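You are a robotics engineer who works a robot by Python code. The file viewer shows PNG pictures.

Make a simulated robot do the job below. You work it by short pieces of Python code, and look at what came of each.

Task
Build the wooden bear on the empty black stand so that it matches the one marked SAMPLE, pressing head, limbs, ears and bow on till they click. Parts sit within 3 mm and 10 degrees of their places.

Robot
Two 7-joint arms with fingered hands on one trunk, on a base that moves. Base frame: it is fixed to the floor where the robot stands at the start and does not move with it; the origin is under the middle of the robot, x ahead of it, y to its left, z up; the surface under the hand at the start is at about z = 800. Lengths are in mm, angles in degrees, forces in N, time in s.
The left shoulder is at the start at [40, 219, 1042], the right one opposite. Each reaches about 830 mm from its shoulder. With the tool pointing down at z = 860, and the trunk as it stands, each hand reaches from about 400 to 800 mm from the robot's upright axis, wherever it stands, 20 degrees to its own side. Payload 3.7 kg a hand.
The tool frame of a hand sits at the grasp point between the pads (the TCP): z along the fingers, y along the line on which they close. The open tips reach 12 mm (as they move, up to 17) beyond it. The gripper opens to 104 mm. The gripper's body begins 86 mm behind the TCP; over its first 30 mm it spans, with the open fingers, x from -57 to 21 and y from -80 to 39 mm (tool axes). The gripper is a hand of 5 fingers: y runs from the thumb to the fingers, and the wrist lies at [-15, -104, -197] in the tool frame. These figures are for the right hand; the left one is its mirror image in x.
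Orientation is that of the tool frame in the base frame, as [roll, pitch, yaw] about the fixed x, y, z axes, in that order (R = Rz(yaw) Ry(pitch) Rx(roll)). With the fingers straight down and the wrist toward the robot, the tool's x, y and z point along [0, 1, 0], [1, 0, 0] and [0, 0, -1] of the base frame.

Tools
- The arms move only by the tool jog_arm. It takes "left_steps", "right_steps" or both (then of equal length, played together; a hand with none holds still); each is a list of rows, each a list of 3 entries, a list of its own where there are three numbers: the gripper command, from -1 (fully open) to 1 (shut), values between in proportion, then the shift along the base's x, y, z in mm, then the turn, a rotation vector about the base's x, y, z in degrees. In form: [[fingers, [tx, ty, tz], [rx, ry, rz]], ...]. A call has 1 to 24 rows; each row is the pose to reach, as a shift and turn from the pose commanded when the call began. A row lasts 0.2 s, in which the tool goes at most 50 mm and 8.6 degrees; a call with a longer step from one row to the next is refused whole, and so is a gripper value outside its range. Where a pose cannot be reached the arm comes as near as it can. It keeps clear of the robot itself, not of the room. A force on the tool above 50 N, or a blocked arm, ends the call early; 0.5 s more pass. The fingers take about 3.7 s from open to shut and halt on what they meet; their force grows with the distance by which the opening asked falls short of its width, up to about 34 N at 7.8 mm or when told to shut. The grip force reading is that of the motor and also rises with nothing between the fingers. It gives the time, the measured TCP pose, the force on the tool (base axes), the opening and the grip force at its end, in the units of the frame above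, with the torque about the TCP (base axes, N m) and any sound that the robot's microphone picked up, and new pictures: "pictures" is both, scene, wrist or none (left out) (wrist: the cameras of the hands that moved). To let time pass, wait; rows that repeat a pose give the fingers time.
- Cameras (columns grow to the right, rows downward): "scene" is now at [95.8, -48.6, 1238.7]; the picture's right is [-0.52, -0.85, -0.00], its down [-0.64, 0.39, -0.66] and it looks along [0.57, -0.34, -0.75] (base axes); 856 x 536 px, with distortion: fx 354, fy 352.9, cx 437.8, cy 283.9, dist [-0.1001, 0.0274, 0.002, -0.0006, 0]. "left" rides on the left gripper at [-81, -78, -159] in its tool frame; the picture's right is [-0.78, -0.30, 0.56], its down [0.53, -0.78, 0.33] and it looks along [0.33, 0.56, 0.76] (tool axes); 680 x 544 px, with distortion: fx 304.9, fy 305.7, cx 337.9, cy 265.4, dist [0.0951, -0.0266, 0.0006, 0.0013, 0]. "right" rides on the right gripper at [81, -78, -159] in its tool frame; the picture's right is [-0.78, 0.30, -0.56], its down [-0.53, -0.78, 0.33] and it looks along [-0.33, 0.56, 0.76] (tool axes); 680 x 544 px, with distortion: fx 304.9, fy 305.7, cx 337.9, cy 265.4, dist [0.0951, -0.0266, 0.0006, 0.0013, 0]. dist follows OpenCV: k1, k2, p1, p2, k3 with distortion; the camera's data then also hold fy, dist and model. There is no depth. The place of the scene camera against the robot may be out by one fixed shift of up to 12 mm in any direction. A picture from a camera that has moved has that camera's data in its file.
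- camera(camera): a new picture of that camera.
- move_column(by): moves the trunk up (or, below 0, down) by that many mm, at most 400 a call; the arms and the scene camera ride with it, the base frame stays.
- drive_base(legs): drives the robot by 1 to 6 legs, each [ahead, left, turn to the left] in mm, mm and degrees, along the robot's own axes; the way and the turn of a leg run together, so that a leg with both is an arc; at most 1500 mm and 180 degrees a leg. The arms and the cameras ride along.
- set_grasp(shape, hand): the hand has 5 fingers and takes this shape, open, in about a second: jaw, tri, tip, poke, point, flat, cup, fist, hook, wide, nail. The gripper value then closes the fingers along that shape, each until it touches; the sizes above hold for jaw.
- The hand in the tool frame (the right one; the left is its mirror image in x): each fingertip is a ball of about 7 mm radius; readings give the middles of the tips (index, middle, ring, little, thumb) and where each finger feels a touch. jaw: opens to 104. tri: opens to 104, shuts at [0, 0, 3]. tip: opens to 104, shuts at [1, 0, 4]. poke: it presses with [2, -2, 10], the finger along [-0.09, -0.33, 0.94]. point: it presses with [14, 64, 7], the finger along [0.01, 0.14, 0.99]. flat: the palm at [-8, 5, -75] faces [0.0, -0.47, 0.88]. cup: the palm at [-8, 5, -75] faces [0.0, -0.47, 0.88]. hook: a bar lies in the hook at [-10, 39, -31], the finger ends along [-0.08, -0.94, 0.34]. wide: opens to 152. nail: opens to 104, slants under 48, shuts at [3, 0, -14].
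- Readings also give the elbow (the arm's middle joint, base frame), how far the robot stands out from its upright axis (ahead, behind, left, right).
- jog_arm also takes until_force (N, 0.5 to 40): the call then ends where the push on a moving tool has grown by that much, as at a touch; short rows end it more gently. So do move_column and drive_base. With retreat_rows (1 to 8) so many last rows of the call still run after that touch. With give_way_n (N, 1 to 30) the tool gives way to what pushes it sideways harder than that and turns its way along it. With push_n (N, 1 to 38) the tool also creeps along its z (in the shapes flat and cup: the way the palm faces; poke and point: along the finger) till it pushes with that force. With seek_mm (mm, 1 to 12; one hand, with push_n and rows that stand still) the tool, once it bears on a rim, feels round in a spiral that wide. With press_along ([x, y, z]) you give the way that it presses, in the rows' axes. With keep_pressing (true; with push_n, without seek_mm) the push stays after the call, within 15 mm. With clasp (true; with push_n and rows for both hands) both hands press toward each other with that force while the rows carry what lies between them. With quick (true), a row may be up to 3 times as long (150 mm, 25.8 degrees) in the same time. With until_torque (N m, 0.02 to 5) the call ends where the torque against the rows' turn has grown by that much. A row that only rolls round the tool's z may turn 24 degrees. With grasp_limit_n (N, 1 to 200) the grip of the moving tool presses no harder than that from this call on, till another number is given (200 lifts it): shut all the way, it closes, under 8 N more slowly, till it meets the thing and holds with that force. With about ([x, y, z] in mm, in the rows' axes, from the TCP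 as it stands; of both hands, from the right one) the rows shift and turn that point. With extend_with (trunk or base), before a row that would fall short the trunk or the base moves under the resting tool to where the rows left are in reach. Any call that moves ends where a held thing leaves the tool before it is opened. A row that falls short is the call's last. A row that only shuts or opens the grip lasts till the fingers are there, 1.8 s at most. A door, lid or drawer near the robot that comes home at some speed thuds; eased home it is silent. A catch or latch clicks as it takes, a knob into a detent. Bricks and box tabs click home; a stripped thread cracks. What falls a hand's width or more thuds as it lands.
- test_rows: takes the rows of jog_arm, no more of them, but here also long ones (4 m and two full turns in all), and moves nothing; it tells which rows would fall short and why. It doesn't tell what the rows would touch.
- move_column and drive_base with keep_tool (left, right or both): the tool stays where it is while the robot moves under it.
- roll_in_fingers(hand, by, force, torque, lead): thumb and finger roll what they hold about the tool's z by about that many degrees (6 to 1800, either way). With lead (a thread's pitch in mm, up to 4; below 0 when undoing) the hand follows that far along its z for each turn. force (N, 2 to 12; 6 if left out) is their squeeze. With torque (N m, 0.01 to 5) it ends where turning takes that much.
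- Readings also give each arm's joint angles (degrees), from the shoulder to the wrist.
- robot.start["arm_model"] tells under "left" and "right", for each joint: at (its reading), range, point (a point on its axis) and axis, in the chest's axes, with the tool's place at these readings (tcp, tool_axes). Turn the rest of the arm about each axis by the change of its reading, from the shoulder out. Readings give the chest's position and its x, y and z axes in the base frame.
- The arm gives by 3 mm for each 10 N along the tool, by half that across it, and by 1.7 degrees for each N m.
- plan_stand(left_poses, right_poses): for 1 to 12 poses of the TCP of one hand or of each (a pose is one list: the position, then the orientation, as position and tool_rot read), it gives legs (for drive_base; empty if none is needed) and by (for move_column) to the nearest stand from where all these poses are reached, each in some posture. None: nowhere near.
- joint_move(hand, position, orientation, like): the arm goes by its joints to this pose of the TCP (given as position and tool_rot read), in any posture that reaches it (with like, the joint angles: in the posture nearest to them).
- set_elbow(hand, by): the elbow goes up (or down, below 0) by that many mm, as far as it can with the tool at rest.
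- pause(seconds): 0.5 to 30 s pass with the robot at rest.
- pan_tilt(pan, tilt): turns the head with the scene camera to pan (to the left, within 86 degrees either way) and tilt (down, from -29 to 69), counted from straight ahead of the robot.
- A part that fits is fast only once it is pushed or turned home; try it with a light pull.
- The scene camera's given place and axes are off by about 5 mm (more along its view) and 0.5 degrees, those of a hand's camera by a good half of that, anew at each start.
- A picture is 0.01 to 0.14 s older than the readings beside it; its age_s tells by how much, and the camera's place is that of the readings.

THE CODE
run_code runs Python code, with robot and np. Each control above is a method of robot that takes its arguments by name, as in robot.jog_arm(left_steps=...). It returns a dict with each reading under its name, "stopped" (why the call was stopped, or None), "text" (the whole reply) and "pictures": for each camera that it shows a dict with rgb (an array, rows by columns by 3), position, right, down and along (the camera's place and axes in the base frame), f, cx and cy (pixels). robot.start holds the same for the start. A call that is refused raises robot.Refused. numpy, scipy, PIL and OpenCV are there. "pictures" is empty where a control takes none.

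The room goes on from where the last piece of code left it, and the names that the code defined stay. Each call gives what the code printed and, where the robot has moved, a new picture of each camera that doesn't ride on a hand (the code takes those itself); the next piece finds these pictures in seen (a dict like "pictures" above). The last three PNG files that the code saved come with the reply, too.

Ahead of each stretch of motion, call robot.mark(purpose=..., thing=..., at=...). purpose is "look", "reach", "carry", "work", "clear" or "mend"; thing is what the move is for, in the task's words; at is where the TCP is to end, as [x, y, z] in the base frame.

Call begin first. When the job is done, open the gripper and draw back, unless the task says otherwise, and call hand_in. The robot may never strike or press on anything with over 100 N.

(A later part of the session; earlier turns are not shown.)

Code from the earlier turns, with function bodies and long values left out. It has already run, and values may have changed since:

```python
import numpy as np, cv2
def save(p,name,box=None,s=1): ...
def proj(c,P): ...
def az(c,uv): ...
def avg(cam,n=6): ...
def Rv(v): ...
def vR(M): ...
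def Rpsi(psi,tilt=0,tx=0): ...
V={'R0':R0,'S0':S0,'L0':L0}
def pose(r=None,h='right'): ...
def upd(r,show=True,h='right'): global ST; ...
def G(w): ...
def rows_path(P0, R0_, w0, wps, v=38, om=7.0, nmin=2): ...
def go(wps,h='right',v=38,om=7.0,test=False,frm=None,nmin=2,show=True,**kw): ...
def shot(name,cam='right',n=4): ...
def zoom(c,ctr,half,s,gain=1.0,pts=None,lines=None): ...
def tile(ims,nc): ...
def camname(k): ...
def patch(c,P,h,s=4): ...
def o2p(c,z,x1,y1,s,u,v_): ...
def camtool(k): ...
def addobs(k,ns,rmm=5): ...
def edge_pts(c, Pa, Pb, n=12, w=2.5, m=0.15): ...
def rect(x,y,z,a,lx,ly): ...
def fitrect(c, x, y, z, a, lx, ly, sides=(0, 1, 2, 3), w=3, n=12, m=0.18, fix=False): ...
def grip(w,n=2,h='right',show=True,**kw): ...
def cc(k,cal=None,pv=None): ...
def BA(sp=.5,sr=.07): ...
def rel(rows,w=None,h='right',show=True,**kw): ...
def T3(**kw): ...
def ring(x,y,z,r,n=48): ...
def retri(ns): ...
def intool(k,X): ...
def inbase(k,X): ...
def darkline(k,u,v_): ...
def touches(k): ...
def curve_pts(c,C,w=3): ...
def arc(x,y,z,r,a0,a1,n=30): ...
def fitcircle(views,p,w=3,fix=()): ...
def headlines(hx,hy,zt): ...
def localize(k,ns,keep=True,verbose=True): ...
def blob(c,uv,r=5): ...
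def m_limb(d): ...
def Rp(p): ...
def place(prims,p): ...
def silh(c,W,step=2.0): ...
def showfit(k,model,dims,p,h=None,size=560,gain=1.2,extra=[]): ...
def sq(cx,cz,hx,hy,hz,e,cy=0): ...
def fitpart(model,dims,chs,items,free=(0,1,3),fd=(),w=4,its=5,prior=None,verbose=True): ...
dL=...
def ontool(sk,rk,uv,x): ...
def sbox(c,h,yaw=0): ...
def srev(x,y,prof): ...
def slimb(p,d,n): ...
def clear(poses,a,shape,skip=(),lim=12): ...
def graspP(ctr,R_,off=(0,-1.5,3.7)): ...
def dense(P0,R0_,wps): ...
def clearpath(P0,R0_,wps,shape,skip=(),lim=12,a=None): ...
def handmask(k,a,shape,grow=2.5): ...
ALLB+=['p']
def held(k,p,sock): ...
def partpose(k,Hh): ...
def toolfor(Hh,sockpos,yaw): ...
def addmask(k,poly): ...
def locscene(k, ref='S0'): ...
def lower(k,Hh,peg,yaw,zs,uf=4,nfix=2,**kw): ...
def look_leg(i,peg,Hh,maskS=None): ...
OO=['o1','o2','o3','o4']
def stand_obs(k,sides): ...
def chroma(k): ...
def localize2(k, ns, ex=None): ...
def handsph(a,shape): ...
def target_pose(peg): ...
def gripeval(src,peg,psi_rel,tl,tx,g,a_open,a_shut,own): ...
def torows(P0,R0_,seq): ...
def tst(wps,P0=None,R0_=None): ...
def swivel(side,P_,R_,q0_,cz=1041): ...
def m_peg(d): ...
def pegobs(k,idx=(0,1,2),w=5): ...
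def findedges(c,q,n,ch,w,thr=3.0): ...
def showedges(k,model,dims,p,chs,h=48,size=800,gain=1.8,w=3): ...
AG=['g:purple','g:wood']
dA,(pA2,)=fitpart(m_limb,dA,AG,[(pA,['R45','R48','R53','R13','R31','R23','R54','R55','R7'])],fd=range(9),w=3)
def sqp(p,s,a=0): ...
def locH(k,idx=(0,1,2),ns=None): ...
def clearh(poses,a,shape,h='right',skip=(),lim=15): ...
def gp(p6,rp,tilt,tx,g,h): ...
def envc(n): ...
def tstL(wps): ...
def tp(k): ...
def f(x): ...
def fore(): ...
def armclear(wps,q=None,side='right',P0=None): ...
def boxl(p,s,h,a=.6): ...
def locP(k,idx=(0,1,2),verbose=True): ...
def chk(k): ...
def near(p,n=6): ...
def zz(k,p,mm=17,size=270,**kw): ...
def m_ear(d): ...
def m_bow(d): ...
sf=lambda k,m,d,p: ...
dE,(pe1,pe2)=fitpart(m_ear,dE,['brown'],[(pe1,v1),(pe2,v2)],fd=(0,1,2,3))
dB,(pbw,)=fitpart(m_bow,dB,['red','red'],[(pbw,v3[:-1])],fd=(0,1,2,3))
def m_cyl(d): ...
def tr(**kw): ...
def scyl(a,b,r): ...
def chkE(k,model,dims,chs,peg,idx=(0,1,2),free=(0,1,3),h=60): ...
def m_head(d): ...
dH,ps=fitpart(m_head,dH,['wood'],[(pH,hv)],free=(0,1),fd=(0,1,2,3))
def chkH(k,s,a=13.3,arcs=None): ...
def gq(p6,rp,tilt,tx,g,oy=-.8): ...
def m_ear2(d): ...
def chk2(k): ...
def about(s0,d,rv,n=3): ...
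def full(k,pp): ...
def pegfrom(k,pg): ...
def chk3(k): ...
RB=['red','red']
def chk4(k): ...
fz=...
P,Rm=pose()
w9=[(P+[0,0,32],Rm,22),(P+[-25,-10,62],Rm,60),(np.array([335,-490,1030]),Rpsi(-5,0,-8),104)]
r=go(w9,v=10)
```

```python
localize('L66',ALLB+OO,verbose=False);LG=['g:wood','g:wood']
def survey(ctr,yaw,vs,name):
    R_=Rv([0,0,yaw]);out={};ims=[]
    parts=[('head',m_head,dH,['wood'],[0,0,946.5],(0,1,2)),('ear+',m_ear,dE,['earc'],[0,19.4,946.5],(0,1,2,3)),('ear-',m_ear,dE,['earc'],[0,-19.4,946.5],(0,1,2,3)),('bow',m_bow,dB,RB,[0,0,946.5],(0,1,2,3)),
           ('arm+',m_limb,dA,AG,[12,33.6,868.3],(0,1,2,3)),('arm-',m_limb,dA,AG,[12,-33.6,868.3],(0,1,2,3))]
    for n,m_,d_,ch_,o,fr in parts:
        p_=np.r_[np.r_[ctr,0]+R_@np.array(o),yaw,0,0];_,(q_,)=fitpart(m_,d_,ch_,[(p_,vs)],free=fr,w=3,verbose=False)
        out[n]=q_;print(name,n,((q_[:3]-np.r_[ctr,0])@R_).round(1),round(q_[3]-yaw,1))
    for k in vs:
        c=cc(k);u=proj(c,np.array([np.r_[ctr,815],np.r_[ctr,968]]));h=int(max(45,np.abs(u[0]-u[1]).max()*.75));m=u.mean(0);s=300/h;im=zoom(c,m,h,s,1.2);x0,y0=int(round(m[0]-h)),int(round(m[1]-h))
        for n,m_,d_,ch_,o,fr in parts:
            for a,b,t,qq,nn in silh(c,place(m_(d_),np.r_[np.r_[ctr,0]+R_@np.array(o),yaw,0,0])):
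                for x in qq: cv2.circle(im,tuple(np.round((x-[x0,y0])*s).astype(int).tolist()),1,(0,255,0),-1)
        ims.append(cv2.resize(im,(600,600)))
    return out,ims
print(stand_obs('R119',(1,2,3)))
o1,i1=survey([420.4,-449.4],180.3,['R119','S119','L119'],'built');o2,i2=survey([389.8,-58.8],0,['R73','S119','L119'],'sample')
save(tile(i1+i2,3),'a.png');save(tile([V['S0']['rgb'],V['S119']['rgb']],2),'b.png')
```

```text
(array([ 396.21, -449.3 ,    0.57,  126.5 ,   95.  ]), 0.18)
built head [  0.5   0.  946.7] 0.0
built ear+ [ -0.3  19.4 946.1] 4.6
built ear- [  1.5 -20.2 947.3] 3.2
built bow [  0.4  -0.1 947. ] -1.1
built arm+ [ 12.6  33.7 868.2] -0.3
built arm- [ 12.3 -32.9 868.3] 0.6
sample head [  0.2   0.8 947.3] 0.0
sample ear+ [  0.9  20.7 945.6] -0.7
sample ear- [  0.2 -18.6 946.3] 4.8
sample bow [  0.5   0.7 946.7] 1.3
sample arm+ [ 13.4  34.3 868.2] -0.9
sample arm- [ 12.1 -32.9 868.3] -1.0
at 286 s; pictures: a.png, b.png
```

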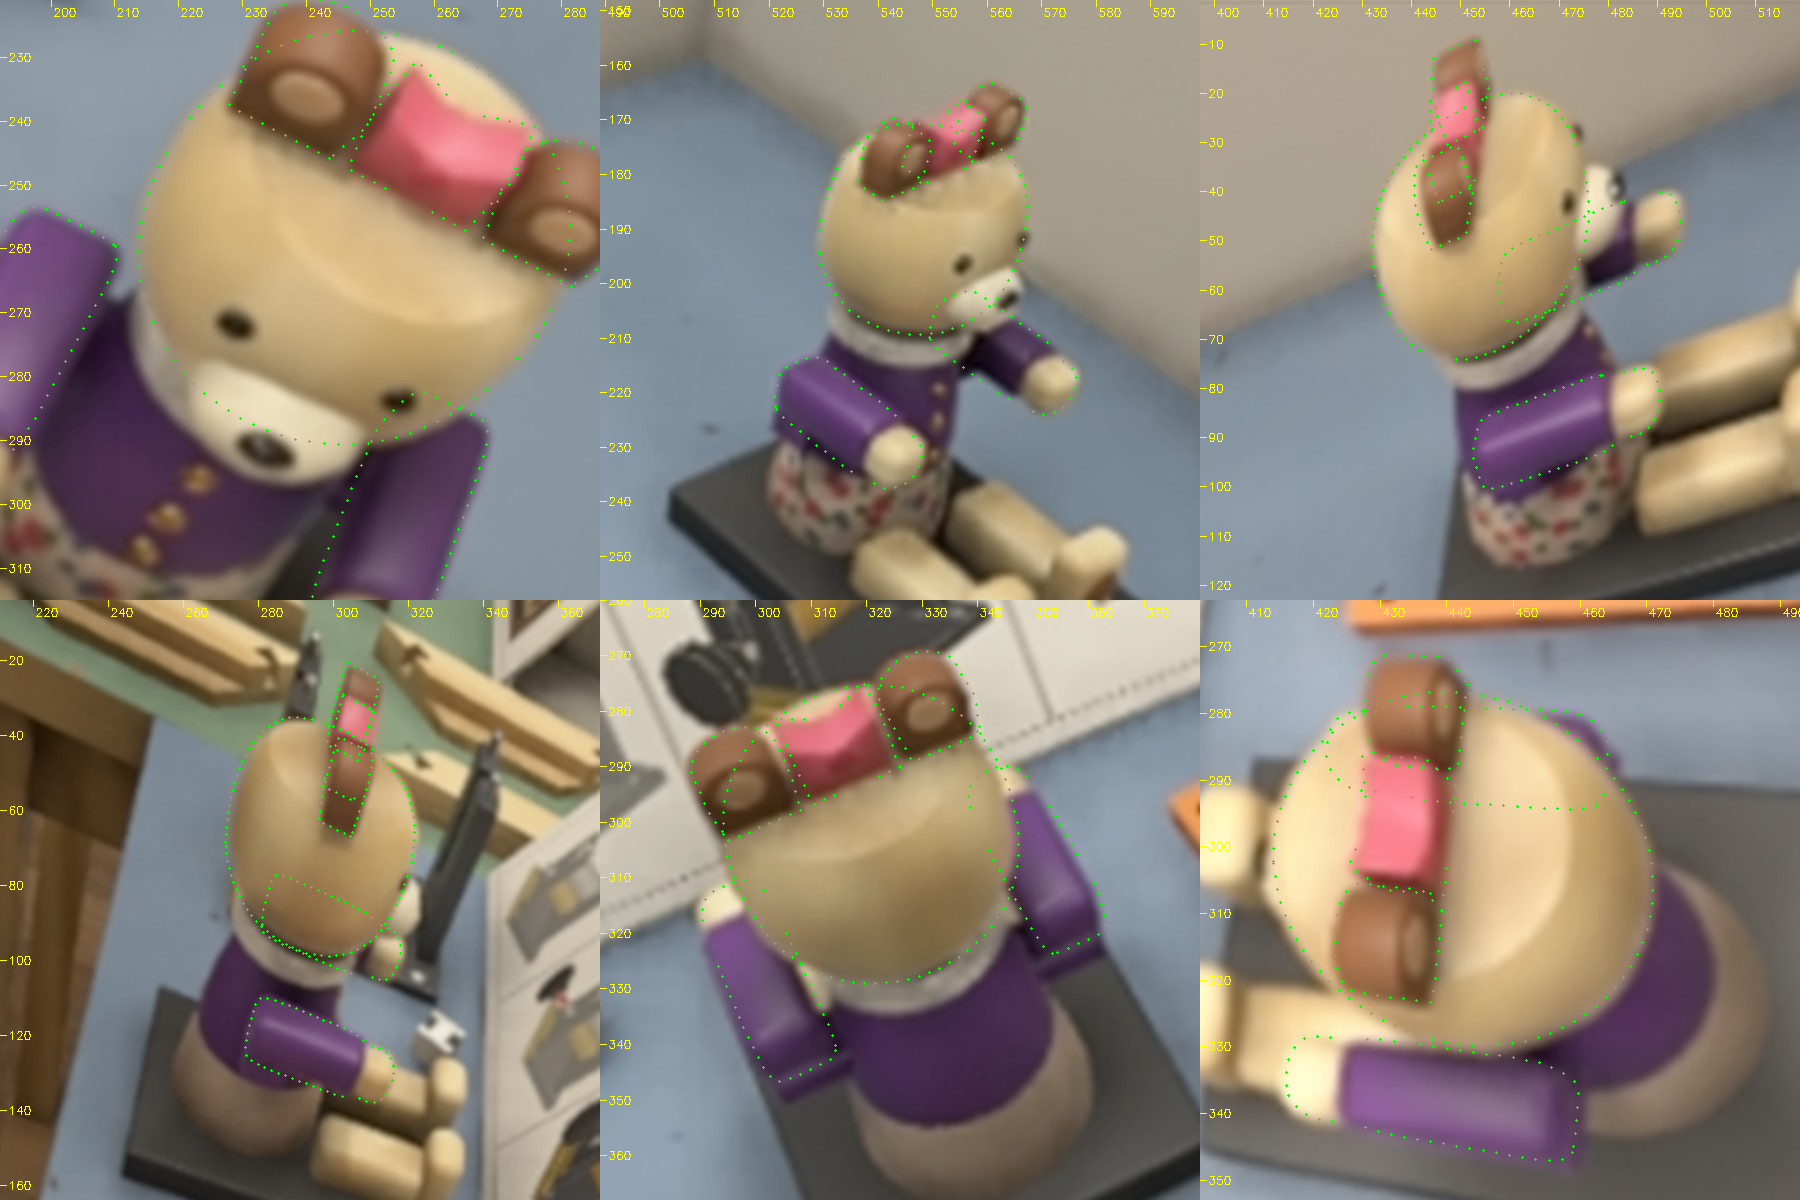

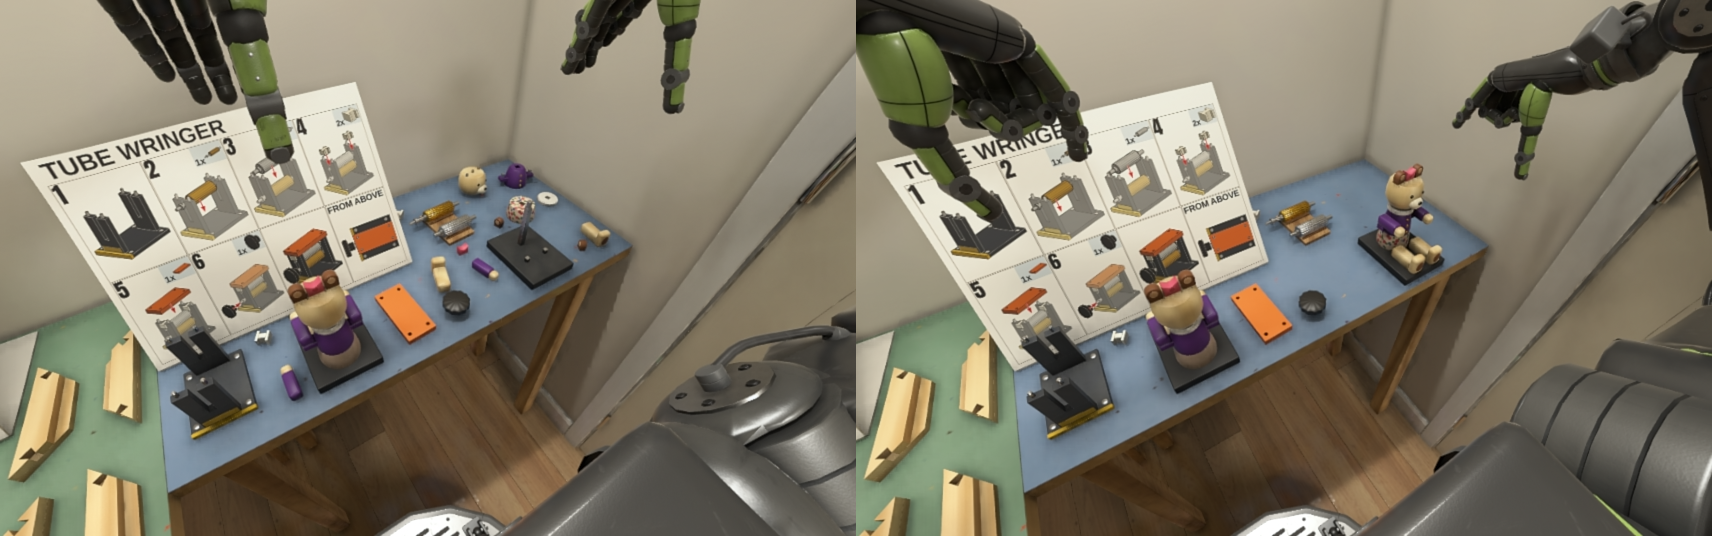

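```python
vs=['R119','S119','L119']
for n,m_,d_,ch_ in (('ear+',m_ear,dE,['earc']),('ear-',m_ear,dE,['earc']),('bow',m_bow,dB,RB),('arm+',m_limb,dA,AG),('arm-',m_limb,dA,AG)):
    print(n,end=' ');fitpart(m_,d_,ch_,[(o1[n],vs+(['R118'] if n=='ear-' else []))],free=(0,1,2,3,4,5),w=3)
ims=[]
for ctr,yaw,vv,nm in (([420.4,-449.4],180.3,vs,'built'),([390,-58.1],0,['R74','R75','R73'],'sample')):
    R_=Rv([0,0,yaw])
    for s in (1,-1):
        p_=np.r_[np.r_[ctr,0]+R_@[50,s*21,816.6],yaw,0,0];_,(q_,)=fitpart(m_limb,dL,LG,[(p_,vv)],free=(0,1,2,3),w=4,verbose=False);print(nm,'leg',((q_[:3]-np.r_[ctr,0])@R_).round(1),round(q_[3]-yaw,1));ims.append(cv2.resize(showfit(vv[0],m_limb,dL,q_,size=440),(440,440)))
save(tile(ims,4),'a.png')
```

```text
ear+ n 115 med 0.22 sd [0.29 0.42 0.29 1.65 1.24 2.41] pose [ 420.99 -469.11  946.36  183.54    2.43    3.  ]
ear- n 190 med 0.19 sd [0.16 0.15 0.24 0.83 0.6  0.99] pose [ 419.3  -429.42  947.09  183.51    1.03    1.49]
bow n 109 med 0.28 sd [0.35 0.25 0.29 1.34 1.77 1.13] pose [ 421.17 -450.42  946.49  177.38    6.09    4.99]
arm+ n 163 med 0.21 sd [0.24 0.36 0.43 0.53 1.09 1.72] pose [ 407.93 -482.74  868.26  180.15   -0.31   -2.34]
arm- n 214 med 0.15 sd [0.17 0.17 0.19 0.31 0.65 0.98] pose [ 408.   -416.6   868.31  181.06    0.7     0.39]
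built leg [ 52.9  21.3 816.2] -2.1
built leg [ 53.4 -21.3 817. ] -0.3
sample leg [ 53.3  19.9 816.7] -0.3
sample leg [ 53.  -21.1 816.5] -0.7
at 286 s; pictures: a.png
```

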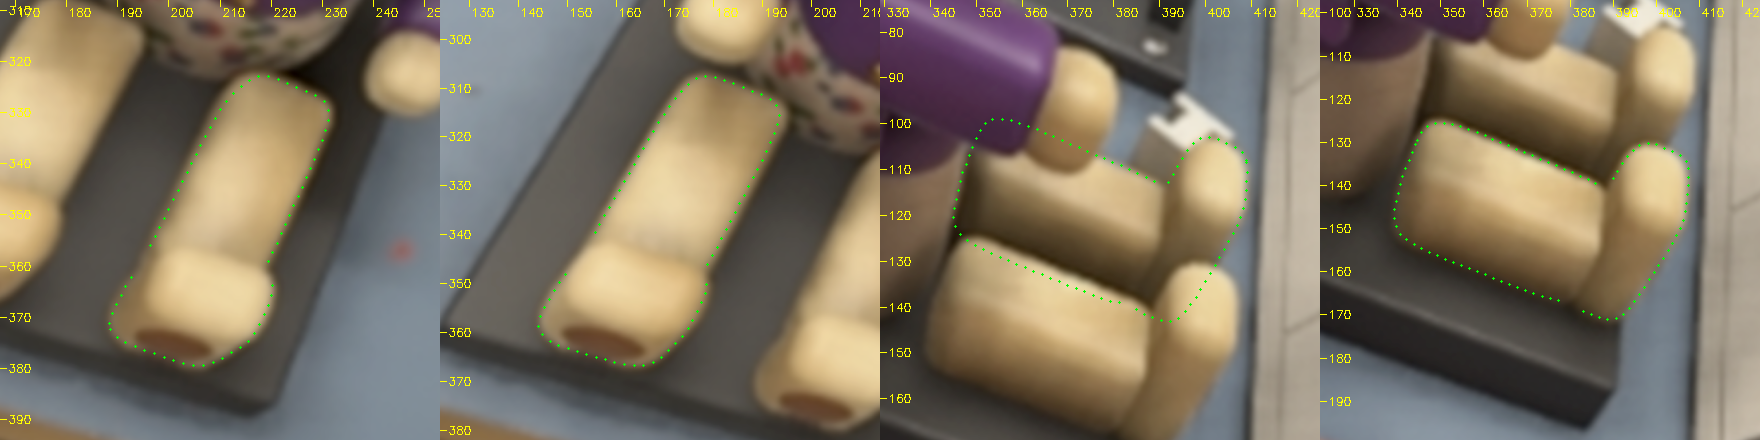

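Request:
hand_in()

```text
Handed in.
```

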